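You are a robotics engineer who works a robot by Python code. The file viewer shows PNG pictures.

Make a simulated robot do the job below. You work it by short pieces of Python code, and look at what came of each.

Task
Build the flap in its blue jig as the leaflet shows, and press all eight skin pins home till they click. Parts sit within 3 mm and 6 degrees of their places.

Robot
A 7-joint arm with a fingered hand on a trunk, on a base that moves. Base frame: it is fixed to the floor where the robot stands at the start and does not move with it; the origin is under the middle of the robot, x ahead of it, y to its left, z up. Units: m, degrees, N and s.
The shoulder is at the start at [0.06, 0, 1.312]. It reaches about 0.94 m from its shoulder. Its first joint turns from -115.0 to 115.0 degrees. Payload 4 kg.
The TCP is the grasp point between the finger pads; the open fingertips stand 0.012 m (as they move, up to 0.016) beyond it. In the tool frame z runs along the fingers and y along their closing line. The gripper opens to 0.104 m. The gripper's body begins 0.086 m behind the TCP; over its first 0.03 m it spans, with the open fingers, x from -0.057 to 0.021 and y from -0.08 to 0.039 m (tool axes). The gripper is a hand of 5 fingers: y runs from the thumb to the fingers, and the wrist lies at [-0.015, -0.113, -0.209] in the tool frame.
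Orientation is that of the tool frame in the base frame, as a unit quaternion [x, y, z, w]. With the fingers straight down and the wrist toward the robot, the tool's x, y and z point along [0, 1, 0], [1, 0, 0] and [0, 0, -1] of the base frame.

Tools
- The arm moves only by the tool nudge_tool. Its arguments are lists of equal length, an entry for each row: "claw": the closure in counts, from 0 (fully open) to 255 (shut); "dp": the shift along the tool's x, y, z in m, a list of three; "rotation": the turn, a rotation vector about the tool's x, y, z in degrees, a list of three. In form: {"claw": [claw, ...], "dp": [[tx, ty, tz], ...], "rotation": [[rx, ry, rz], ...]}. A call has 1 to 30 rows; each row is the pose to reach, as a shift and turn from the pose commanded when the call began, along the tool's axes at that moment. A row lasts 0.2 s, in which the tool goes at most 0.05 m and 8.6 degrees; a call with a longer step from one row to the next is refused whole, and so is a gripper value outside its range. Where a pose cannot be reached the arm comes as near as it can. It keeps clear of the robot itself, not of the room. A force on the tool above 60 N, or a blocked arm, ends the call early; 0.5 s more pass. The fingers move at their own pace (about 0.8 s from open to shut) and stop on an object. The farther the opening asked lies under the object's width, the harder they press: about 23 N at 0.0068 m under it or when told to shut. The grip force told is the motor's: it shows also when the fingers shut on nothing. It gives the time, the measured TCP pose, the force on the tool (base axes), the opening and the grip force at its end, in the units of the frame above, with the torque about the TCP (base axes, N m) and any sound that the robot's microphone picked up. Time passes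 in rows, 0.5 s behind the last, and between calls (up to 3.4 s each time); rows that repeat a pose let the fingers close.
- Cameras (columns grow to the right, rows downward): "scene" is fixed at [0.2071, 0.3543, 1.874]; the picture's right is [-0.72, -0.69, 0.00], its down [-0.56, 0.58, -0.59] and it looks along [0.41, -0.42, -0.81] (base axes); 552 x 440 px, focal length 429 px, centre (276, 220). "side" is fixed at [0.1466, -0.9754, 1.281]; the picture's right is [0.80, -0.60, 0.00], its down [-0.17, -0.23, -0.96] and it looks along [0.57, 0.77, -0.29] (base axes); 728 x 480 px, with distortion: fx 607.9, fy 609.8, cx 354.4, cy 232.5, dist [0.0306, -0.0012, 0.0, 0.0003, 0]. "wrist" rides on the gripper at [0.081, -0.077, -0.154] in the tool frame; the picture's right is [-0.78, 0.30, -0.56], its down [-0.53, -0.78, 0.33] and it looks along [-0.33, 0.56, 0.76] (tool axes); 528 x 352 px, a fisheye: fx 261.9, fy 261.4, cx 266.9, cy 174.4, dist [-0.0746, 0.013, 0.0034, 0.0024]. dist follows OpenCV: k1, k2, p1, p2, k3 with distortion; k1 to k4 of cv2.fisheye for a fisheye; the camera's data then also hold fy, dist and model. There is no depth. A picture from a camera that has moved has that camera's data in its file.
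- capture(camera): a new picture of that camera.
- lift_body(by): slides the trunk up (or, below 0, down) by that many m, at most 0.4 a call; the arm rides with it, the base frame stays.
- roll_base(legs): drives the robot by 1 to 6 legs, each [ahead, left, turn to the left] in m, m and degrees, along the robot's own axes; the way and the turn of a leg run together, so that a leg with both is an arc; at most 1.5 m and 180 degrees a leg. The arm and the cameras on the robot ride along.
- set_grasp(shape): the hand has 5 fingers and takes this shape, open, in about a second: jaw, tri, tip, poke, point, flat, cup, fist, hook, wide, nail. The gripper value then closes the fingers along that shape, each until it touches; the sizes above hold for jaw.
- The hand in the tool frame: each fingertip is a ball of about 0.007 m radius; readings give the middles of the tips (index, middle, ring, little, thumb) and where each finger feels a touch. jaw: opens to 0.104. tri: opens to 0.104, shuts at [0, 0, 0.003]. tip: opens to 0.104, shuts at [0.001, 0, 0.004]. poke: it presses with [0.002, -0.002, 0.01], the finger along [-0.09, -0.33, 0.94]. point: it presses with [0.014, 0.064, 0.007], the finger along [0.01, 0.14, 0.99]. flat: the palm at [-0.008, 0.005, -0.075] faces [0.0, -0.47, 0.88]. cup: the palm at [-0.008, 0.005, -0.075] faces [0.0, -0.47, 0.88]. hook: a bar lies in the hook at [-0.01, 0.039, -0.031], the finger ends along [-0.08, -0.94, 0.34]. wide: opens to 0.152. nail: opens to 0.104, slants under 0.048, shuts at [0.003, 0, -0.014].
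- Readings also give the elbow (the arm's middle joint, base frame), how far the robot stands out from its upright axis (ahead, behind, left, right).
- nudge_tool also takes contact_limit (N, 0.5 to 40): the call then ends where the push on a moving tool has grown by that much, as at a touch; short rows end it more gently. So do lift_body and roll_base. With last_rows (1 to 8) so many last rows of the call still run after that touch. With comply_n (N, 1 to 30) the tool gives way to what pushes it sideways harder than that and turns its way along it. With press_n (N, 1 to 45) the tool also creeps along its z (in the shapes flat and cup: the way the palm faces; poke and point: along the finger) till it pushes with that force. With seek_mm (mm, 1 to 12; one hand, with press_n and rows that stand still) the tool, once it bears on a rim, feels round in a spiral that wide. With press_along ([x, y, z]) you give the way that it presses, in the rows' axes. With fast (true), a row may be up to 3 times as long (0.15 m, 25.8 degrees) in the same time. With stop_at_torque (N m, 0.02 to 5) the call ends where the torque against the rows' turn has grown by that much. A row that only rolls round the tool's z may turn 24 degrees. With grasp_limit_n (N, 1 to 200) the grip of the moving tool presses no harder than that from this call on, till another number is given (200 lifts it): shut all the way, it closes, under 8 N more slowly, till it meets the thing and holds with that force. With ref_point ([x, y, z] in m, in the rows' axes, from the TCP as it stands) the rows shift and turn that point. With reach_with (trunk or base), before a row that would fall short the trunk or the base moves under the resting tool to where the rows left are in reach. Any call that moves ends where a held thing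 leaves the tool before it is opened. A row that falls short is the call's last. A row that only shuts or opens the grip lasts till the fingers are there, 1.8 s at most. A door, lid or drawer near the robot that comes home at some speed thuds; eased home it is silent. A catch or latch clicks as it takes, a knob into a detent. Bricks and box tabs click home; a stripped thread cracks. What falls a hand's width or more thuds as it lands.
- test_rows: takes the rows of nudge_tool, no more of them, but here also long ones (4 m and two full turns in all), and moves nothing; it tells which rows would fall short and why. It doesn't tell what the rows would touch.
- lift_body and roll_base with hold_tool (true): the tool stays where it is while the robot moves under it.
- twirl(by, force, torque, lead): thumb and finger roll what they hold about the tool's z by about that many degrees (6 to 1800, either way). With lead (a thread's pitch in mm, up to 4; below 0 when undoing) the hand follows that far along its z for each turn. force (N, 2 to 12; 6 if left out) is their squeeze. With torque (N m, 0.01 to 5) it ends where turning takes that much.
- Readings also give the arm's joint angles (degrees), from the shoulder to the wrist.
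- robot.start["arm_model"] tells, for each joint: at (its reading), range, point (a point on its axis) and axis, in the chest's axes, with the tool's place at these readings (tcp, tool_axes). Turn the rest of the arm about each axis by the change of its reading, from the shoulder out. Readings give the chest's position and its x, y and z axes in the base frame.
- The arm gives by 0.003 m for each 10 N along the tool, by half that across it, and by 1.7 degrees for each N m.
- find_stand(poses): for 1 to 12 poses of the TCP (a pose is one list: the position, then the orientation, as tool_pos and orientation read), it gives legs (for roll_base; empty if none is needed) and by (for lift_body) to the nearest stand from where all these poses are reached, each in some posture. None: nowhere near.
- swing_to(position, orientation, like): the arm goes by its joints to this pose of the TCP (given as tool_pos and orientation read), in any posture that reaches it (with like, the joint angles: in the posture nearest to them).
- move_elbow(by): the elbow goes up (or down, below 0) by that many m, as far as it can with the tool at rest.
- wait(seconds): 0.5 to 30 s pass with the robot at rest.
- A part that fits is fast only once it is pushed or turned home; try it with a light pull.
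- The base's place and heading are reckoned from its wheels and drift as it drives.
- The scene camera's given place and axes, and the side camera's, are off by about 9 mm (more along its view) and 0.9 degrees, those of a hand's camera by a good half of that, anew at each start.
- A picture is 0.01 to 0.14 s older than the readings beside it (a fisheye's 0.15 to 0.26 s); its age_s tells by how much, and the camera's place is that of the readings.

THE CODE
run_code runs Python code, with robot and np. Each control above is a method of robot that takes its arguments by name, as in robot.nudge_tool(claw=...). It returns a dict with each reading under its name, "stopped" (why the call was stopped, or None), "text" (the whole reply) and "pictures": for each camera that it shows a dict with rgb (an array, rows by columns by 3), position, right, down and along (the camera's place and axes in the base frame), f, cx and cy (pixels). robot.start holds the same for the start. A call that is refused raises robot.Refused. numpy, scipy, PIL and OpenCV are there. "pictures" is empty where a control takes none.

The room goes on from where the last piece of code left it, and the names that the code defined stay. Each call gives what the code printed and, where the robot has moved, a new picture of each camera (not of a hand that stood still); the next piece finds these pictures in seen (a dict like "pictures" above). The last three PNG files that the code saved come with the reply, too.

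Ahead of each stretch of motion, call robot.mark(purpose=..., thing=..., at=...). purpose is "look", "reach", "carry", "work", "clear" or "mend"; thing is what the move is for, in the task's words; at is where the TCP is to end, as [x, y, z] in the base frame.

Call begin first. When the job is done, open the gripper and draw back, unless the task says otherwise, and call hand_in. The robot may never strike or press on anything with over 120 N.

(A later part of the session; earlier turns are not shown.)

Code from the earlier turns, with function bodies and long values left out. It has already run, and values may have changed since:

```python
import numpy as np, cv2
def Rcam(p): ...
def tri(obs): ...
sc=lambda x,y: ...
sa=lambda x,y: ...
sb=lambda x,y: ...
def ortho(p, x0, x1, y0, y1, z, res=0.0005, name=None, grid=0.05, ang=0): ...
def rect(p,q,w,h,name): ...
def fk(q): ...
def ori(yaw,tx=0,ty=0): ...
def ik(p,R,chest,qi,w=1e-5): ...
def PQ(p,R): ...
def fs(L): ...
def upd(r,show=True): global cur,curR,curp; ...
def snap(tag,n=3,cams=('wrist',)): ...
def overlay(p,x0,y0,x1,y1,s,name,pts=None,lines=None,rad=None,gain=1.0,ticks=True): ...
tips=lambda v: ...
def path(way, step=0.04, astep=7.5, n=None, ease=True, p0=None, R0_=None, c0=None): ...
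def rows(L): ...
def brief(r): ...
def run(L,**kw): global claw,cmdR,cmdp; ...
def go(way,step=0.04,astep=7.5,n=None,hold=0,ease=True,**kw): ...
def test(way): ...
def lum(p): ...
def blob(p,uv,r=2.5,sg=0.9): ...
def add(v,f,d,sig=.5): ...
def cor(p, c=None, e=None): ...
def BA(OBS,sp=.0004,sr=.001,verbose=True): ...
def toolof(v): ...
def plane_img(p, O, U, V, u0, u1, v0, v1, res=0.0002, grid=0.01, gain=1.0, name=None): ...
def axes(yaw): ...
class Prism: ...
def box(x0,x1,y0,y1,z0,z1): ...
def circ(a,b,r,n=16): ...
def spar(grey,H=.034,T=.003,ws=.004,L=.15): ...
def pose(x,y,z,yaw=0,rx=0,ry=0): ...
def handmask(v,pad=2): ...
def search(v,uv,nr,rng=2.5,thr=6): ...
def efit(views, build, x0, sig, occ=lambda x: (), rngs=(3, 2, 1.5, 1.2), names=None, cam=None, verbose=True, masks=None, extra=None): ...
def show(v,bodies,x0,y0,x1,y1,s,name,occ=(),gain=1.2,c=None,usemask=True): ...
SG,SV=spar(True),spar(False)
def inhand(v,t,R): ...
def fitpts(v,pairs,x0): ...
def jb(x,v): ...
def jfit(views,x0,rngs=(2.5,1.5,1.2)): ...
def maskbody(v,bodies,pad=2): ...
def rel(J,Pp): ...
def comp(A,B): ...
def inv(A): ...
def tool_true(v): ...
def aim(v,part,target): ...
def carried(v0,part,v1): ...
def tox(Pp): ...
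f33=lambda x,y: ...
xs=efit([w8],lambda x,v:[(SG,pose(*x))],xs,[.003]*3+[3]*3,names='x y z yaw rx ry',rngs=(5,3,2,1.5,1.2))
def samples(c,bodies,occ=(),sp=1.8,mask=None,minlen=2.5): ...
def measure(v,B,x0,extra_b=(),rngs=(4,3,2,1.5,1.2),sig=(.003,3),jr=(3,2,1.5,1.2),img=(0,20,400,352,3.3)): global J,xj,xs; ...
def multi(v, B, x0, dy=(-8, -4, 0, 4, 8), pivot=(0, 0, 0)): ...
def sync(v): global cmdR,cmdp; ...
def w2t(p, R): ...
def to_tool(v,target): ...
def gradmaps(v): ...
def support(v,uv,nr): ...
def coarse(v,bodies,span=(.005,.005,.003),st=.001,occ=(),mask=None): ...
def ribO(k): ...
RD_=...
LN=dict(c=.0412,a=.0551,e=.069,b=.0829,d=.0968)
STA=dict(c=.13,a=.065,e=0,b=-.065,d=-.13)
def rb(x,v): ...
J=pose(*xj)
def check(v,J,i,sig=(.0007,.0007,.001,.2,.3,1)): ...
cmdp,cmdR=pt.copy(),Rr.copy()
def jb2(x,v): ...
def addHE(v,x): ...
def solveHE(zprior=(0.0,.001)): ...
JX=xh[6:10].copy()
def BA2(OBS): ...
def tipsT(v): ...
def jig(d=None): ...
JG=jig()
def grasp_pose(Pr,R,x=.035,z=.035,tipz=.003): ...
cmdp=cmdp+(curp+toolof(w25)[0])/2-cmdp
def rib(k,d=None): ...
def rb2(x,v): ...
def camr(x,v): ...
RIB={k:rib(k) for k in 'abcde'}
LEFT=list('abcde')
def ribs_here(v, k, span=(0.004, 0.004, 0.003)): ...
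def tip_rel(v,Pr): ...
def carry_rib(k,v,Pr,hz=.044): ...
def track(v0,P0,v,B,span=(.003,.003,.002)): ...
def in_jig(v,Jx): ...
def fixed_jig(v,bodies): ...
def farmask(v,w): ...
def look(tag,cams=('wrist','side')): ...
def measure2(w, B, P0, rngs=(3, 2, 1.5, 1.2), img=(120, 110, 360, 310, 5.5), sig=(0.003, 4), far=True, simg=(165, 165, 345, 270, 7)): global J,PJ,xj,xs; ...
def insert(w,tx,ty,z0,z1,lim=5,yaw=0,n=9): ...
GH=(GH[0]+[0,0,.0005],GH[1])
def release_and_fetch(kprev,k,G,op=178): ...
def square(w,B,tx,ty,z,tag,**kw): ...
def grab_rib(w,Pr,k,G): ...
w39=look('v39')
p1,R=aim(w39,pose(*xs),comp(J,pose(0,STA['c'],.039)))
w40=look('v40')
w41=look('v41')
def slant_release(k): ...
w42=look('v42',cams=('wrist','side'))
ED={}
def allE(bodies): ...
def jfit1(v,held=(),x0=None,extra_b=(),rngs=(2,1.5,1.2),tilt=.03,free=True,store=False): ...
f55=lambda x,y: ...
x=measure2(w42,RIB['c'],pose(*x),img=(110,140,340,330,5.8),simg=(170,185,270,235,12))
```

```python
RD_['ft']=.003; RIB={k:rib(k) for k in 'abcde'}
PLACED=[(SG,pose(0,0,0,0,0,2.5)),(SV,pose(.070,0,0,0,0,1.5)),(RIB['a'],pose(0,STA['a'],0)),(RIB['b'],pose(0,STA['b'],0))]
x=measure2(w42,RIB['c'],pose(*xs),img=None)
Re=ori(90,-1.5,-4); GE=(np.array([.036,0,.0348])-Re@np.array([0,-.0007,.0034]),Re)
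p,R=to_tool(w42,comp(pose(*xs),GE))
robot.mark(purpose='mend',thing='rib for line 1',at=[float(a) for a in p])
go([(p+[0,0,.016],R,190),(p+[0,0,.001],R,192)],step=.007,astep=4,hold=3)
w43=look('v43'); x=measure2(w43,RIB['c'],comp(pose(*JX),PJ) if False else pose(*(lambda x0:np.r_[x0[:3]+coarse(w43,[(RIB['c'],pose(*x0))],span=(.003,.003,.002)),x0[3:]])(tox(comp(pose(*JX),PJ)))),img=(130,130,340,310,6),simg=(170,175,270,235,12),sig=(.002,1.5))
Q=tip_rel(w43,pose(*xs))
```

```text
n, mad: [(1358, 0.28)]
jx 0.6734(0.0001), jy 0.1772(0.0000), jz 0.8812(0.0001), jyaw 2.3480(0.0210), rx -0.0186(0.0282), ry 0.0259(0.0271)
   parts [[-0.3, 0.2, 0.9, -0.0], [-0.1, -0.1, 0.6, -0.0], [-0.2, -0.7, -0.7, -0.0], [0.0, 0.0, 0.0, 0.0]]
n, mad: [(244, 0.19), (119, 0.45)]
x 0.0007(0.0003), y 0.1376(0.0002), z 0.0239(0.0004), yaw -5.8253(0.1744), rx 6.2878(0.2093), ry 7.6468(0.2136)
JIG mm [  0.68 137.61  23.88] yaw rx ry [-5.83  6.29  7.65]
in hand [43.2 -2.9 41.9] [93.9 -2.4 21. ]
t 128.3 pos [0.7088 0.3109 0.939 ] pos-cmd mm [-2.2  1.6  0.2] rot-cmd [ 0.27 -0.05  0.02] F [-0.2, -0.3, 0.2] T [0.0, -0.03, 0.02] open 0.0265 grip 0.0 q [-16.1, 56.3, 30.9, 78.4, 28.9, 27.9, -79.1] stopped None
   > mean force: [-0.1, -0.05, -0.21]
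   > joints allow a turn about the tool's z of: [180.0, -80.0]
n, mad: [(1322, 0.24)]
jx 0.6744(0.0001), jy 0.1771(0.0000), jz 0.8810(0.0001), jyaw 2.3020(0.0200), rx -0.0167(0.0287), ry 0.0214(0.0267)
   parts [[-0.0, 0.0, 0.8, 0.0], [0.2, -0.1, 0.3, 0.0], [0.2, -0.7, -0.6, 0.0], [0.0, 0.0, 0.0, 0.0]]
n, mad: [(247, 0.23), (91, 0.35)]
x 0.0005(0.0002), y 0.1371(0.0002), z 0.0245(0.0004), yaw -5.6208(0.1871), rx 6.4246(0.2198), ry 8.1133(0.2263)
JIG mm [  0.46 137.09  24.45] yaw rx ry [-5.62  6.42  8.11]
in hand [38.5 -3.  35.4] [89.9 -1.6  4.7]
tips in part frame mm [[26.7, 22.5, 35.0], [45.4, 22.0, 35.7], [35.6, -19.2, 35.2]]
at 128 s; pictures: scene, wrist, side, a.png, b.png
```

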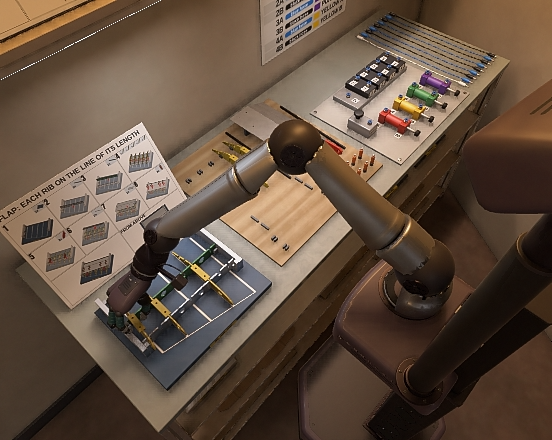

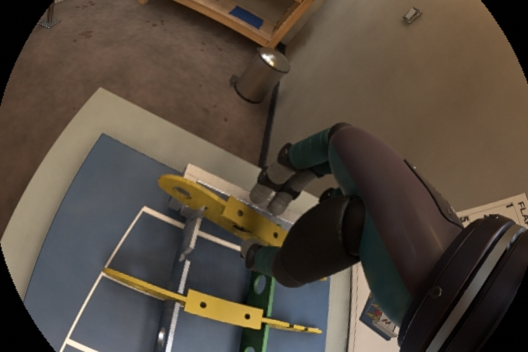

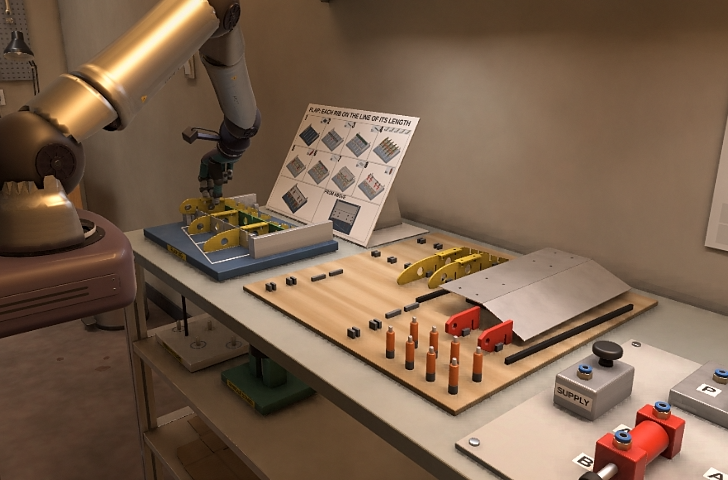

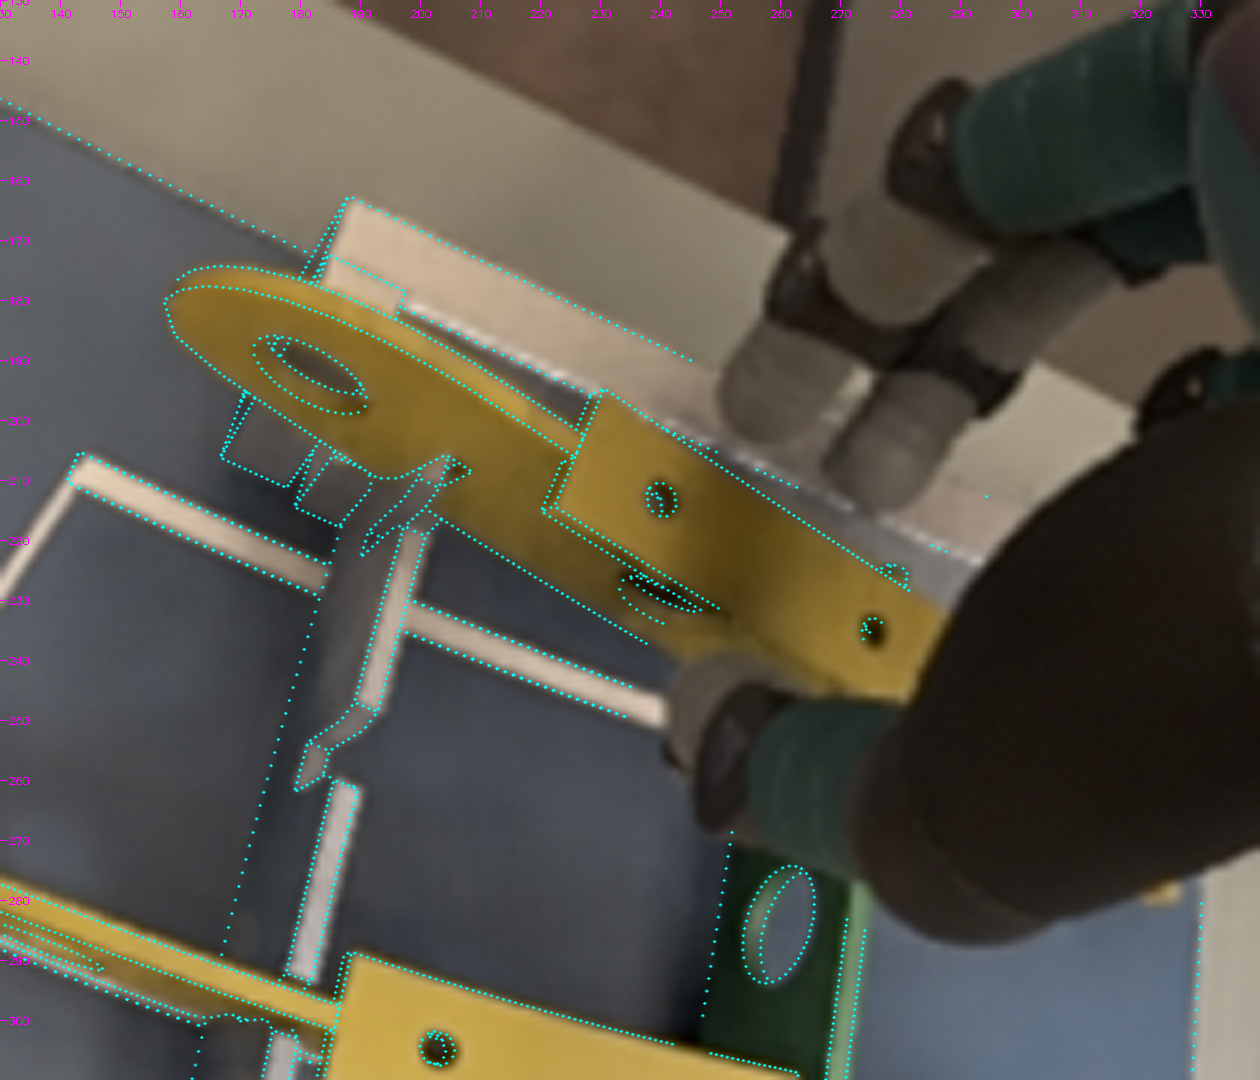

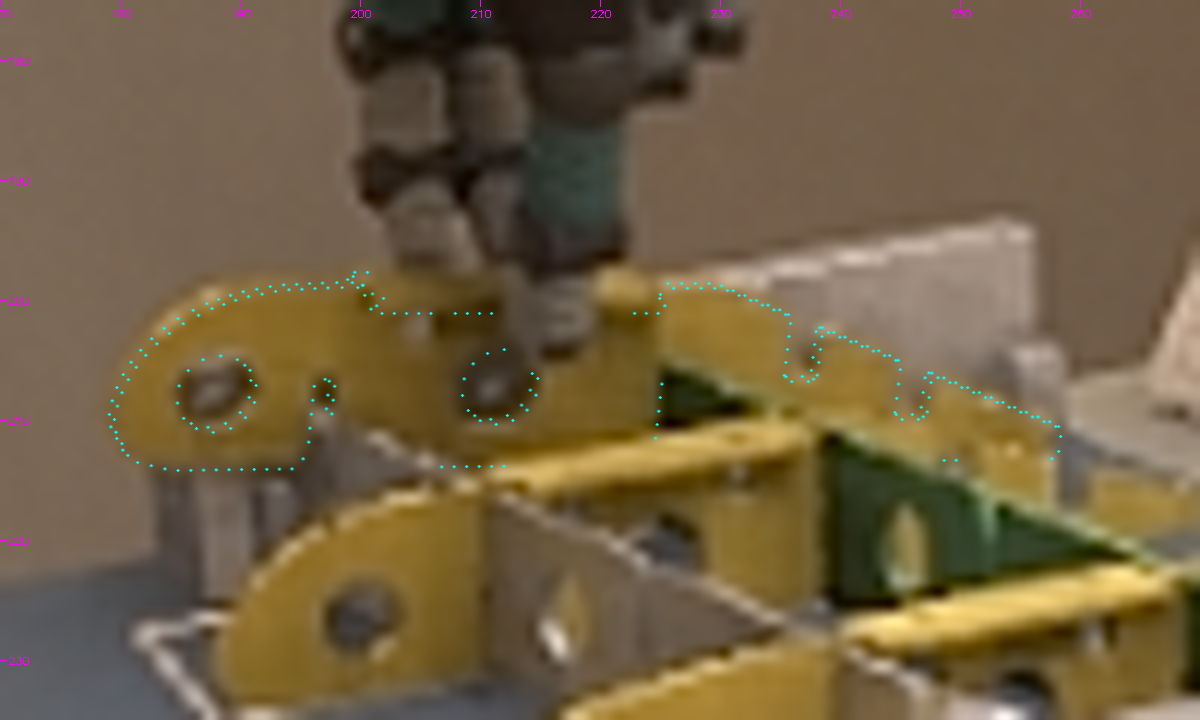

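```python
d=pose(*xs)[1]@np.array([0,-.0018,0.0])
run([(cmdp+d,cmdR,192),(cmdp+d,cmdR,200)]+[(cmdp+d,cmdR,255)]*6,grasp_limit_n=6)
w44=look('v44'); print(cur['fingertips'])
def still(w,B,PJ,span=(.003,.003,.002)):
    x0=tox(comp(pose(*JX),PJ)); x0[:3]+=coarse(w,[(B,pose(*x0))],span=span); return pose(*x0)
x=measure2(w44,RIB['c'],still(w44,RIB['c'],PJ),img=(130,130,340,310,6),simg=(170,175,270,235,12),sig=(.002,2.5))
Q=tip_rel(w44,pose(*xs))
```

```text
t 131.2 pos [0.7096 0.3086 0.9392] pos-cmd mm [-1.3  1.1  0.6] rot-cmd [ 0.27 -0.05  0.02] F [-0.5, -0.4, 0.4] T [0.04, 0.02, 0.04] open 0.0001 grip 6.3 q [-15.8, 56.3, 31.1, 78.7, 28.9, 27.9, -79.3] stopped None
   > mean force: [0.07, 0.14, -0.24]
   > joints allow a turn about the tool's z of: [180.0, -80.0]
[[0.0094, 0.0026, 0.0045], [-0.0093, 0.0037, 0.0024], [-0.0246, -0.006, -0.0637], [-0.036, -0.0072, -0.069], [-0.0001, -0.0054, 0.0019]]
n, mad: [(1325, 0.22)]
jx 0.6731(0.0001), jy 0.1770(0.0000), jz 0.8816(0.0001), jyaw 2.3528(0.0199), rx -0.0170(0.0287), ry 0.0210(0.0272)
   parts [[-0.0, -0.1, -1.6, 0.0], [-0.0, -0.0, -0.4, -0.0], [0.4, 0.5, 1.2, 0.1], [0.0, 0.0, 0.0, 0.0]]
n, mad: [(78, 0.53), (57, 0.46)]
x 0.0042(0.0004), y 0.1396(0.0004), z 0.0242(0.0007), yaw -8.3967(0.4853), rx 5.2745(0.5426), ry 6.0745(0.4678)
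JIG mm [  4.18 139.64  24.21] yaw rx ry [-8.4   5.27  6.07]
in hand [35.3  1.5 35.8] [92.5 -2.6  2.2]
tips in part frame mm [[24.6, 0.9, 32.4], [43.1, 2.7, 35.3], [34.3, -6.8, 35.0]]
at 131 s; pictures: scene, wrist, side, a.png, b.png
```

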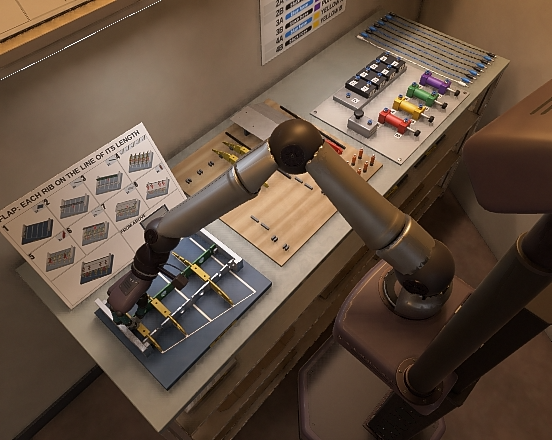

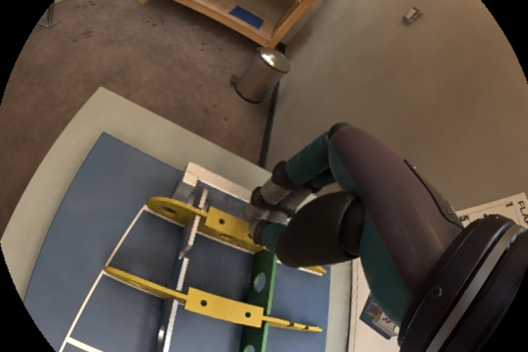

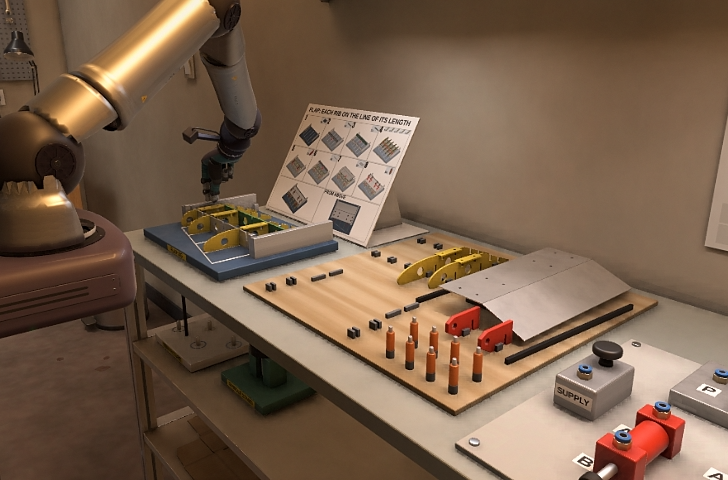

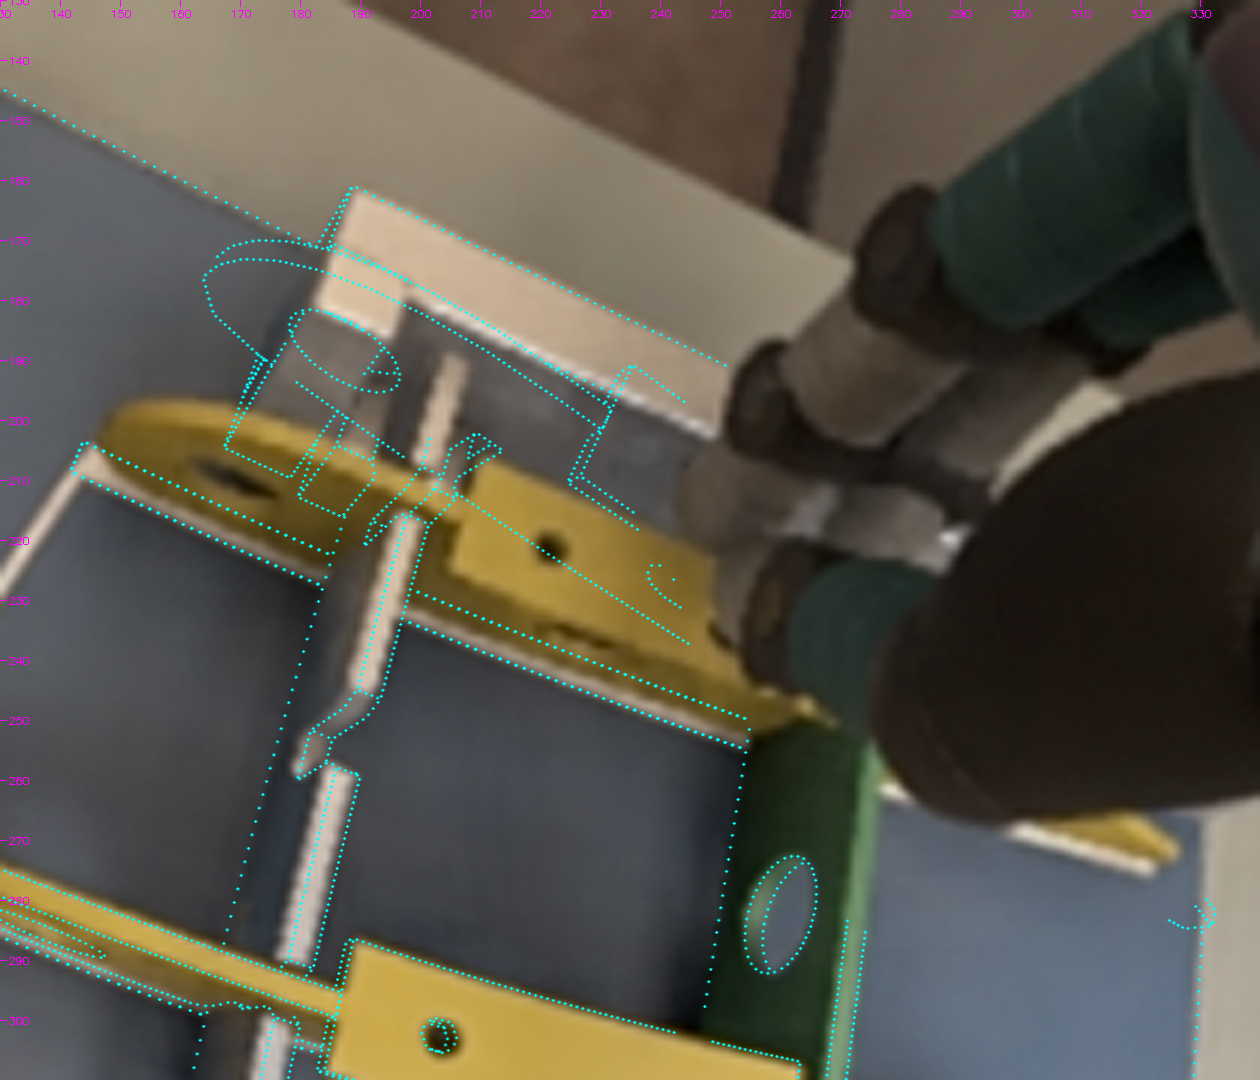

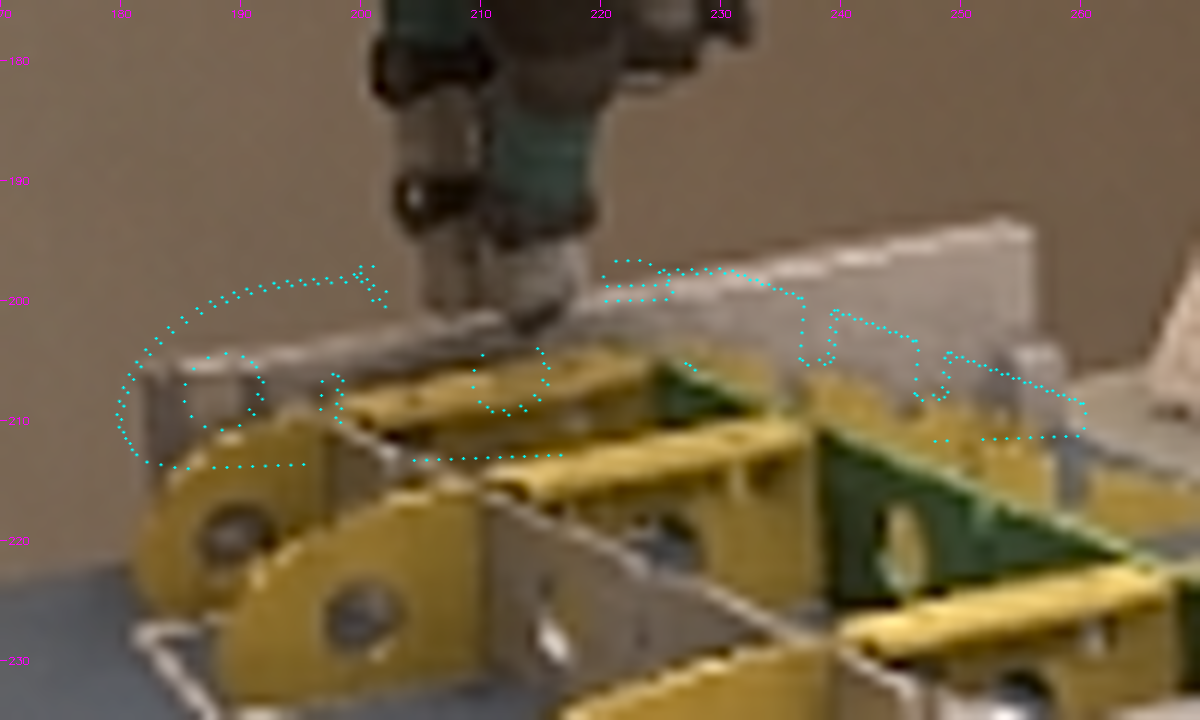

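```python
PLACED[0]=(SG,pose(0,0,0,0,0,.8)); PLACED[1]=(SV,pose(.07,0,0,0,0,.8))
x=measure2(w44,RIB['c'],still(w44,RIB['c'],pose(0,.13,0)),img=(130,150,340,310,6),simg=(170,175,270,235,12),sig=(.002,1.5))
```

```text
n, mad: [(1240, 0.23)]
jx 0.6731(0.0001), jy 0.1768(0.0000), jz 0.8816(0.0001), jyaw 2.3490(0.0193), rx -0.0221(0.0287), ry 0.0381(0.0263)
   parts [[0.0, -0.0, -0.1, 0.0], [-0.0, -0.0, 0.2, -0.0], [0.3, -0.7, -0.8, 0.0], [0.0, 0.0, 0.0, 0.0]]
n, mad: [(243, 0.33), (94, 0.29)]
x 0.0001(0.0002), y 0.1291(0.0002), z 0.0012(0.0004), yaw -0.4975(0.1790), rx 0.7313(0.2228), ry 0.0870(0.2455)
JIG mm [  0.11 129.12   1.18] yaw rx ry [-0.5   0.73  0.09]
in hand [ 36.7 -12.7  57.3] [84.3 -7.6 -2.6]
at 131 s; pictures: a.png, b.png
```

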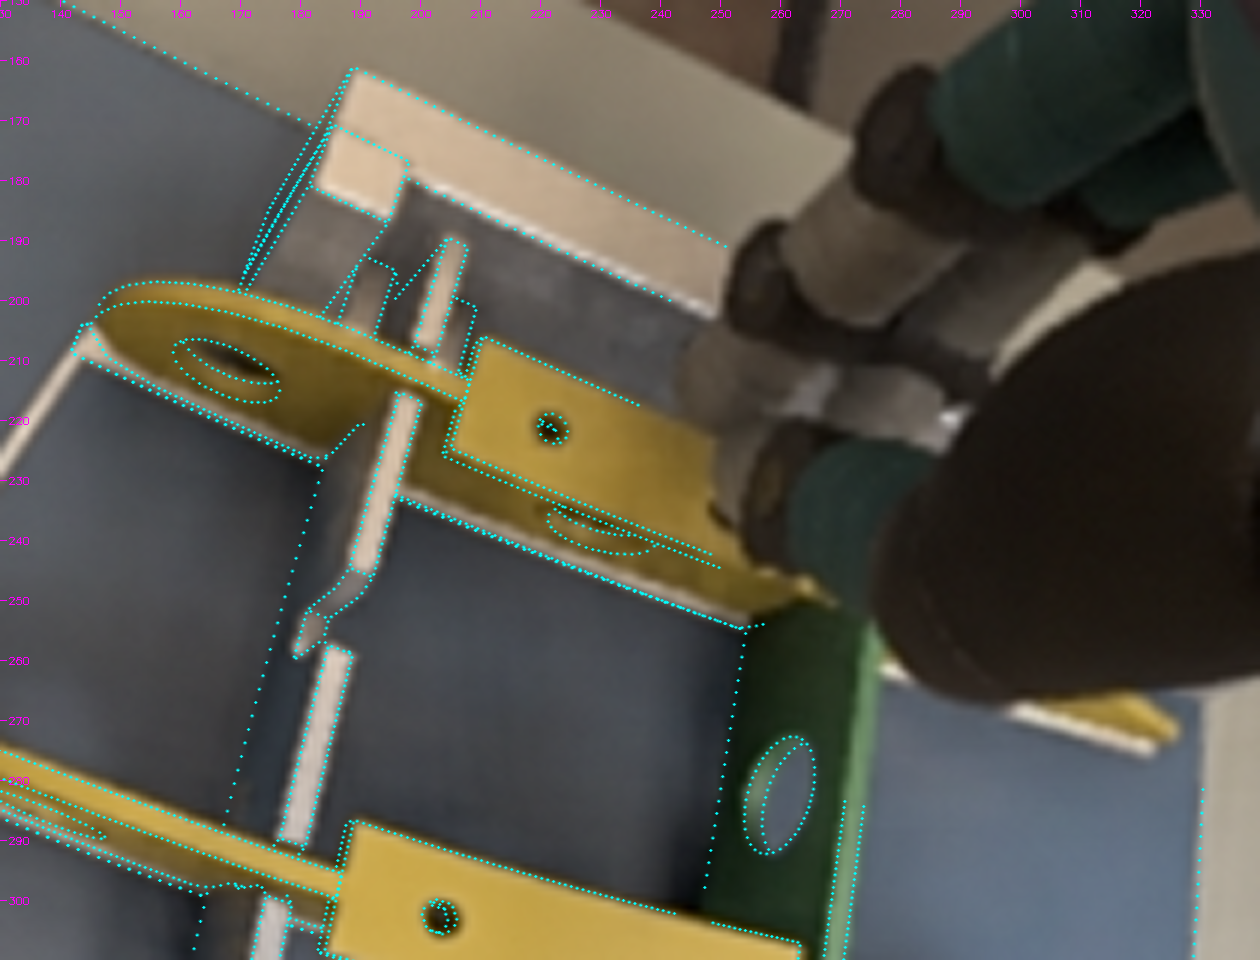

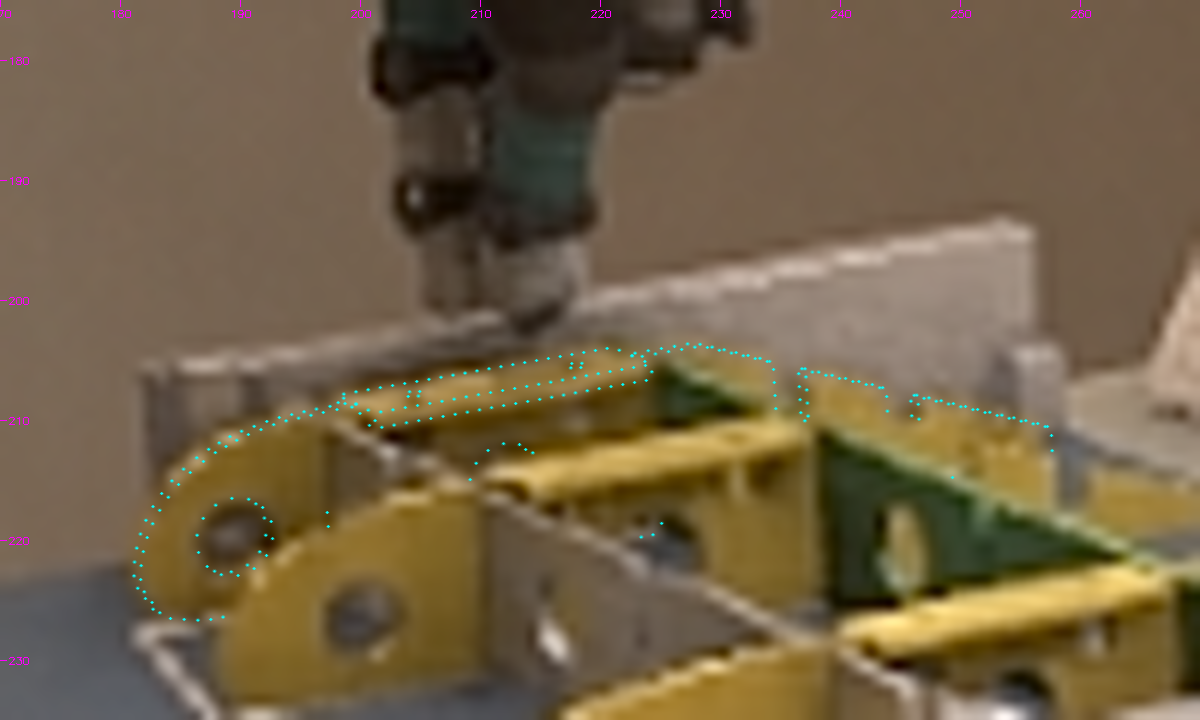

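```python
import inspect
PLACED.append((RIB['c'],pose(0,.13,0)))
print(len(PLACED),LEFT)
print(GH,GE)
```

```text
5 ['d', 'e']
(array([0.0334, 0.0006, 0.0235]), array([[-0.9769,  0.0183,  0.2129],
       [ 0.0492,  0.9888,  0.1412],
       [-0.208 ,  0.1484, -0.9668]])) (array([0.0358, 0.0006, 0.0382]), array([[-0.9976, -0.0009,  0.0697],
       [ 0.0009,  0.9997,  0.0262],
       [-0.0697,  0.0262, -0.9972]]))
at 131 s; pictures: none, as the robot has not moved
```

```python
V=snap('st',cams=('wrist','side','scene'))
from PIL import Image
for c in V:
    im=Image.fromarray(np.clip(V[c]['rgb'],0,255).astype(np.uint8)); im=im.resize((im.width*2,im.height*2),Image.LANCZOS); im.save(c+'.png')
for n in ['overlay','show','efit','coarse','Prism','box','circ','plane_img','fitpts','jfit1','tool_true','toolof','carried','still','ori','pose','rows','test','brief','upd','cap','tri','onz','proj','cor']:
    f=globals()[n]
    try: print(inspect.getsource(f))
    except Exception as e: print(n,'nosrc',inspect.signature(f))
```

```text
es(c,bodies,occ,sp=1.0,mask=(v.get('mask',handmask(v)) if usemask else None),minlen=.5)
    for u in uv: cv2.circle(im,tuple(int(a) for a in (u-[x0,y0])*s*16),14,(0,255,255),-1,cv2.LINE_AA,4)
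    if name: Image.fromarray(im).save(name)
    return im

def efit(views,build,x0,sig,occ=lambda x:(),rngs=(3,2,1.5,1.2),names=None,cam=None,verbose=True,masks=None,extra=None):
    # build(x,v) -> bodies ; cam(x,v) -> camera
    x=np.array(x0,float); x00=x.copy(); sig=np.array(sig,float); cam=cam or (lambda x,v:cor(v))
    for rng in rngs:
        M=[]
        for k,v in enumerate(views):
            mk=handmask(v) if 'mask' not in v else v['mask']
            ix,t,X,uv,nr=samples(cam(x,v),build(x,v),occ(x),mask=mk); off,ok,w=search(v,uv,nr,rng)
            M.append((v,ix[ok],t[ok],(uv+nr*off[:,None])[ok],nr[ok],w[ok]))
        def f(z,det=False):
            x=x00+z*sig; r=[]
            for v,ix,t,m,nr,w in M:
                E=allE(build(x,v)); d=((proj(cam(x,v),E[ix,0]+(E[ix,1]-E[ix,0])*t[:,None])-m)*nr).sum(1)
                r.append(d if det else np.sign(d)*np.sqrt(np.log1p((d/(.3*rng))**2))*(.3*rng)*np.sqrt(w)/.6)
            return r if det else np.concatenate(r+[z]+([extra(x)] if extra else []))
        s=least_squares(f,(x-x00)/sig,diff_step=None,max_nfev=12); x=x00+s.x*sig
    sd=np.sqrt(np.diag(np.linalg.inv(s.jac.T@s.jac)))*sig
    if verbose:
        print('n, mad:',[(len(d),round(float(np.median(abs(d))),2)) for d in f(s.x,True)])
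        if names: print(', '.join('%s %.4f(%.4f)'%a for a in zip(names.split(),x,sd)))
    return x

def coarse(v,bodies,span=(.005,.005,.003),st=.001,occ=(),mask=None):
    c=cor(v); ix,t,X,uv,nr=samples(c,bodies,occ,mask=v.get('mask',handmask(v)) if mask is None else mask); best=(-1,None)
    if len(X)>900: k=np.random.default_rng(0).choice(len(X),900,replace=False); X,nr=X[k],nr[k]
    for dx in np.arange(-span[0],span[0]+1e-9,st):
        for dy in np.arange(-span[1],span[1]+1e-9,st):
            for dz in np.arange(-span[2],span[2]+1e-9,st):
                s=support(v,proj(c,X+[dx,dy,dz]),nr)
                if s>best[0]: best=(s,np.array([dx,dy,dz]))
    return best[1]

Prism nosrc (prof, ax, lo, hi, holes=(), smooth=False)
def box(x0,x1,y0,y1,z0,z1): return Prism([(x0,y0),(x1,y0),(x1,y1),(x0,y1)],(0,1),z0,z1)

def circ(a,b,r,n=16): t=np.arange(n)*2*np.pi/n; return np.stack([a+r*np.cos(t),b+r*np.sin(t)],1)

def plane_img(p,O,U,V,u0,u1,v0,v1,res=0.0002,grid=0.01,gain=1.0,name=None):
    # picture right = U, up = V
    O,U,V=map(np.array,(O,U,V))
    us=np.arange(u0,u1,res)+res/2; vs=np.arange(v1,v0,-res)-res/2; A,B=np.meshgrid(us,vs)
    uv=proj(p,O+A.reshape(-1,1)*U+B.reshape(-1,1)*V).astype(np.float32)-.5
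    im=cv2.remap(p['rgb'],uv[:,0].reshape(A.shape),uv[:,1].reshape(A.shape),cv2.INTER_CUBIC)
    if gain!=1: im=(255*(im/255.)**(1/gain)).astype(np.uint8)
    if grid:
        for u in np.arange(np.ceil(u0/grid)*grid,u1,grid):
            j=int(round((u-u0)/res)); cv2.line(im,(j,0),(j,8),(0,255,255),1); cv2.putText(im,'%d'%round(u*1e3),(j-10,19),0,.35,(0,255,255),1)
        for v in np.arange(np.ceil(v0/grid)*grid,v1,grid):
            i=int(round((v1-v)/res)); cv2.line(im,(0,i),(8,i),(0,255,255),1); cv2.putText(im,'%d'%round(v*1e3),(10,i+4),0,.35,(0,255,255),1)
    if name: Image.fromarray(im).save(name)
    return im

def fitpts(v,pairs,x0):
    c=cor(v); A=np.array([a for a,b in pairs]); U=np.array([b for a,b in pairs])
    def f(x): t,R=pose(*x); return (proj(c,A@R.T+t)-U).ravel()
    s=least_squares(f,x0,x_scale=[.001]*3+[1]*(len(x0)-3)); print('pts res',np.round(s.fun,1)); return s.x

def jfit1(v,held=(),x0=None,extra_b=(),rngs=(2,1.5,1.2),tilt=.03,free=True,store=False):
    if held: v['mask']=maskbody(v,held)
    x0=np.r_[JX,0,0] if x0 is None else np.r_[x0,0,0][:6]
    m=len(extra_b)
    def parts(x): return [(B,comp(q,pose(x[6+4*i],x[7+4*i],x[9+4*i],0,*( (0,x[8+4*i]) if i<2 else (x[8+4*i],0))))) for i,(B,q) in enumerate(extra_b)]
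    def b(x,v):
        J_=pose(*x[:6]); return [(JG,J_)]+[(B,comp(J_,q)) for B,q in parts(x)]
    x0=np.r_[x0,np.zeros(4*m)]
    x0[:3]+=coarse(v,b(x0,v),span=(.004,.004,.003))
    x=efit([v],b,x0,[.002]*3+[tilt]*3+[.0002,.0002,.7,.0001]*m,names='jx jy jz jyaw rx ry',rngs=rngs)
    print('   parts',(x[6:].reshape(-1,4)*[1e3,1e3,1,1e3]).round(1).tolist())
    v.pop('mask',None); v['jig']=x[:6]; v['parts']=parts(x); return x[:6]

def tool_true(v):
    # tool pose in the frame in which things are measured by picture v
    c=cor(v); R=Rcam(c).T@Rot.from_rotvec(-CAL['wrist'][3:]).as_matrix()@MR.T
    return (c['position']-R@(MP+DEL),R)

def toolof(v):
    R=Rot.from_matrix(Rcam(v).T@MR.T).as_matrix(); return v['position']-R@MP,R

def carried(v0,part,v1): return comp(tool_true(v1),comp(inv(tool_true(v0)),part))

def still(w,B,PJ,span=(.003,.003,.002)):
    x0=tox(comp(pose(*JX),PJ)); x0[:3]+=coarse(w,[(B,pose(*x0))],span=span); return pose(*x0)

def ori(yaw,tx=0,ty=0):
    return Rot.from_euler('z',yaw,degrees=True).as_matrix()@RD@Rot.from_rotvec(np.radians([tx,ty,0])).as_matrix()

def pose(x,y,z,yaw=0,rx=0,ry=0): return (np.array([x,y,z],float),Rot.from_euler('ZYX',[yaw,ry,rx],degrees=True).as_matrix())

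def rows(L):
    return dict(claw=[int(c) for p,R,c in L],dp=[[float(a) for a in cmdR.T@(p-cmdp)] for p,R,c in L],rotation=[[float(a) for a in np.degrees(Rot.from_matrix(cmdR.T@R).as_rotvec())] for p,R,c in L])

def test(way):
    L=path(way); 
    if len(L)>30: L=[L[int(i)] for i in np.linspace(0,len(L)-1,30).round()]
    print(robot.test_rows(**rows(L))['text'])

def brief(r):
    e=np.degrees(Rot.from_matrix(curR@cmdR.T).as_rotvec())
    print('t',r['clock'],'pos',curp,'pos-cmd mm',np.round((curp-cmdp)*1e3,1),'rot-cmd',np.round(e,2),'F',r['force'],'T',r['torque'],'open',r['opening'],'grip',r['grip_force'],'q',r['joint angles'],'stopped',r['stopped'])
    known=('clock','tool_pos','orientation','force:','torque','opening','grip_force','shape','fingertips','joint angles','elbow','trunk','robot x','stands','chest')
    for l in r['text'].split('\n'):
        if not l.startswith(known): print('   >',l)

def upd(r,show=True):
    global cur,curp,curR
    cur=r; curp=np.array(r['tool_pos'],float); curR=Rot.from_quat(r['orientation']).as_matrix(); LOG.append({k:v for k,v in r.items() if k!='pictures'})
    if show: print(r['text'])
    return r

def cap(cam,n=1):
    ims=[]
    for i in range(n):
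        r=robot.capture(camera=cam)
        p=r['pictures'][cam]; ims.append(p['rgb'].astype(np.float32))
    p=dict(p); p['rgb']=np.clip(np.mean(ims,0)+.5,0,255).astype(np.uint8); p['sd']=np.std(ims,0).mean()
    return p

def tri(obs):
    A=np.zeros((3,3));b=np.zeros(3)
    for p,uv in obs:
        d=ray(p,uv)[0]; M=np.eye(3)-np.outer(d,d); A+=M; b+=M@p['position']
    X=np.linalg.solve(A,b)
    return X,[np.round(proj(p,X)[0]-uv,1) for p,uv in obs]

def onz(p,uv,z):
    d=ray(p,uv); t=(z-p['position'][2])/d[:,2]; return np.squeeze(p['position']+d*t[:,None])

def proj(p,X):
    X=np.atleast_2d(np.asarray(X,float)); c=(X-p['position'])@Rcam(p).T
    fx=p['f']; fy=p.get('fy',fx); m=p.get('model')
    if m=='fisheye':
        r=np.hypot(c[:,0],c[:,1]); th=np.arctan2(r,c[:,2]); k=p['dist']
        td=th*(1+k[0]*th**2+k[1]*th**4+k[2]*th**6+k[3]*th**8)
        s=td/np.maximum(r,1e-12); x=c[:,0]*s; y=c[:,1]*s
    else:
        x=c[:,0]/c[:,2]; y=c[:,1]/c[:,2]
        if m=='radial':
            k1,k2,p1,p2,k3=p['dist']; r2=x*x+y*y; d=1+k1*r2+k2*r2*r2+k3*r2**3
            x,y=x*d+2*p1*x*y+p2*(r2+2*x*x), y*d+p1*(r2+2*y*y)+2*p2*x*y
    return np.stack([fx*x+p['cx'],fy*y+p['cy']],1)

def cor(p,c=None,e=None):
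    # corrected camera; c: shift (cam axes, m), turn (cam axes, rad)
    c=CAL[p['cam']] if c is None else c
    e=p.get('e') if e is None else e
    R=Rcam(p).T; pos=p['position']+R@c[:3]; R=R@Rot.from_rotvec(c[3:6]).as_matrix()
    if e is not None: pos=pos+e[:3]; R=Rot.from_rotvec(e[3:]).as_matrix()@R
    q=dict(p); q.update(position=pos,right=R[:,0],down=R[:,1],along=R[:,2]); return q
at 131 s; pictures: wrist.png, side.png, scene.png
```

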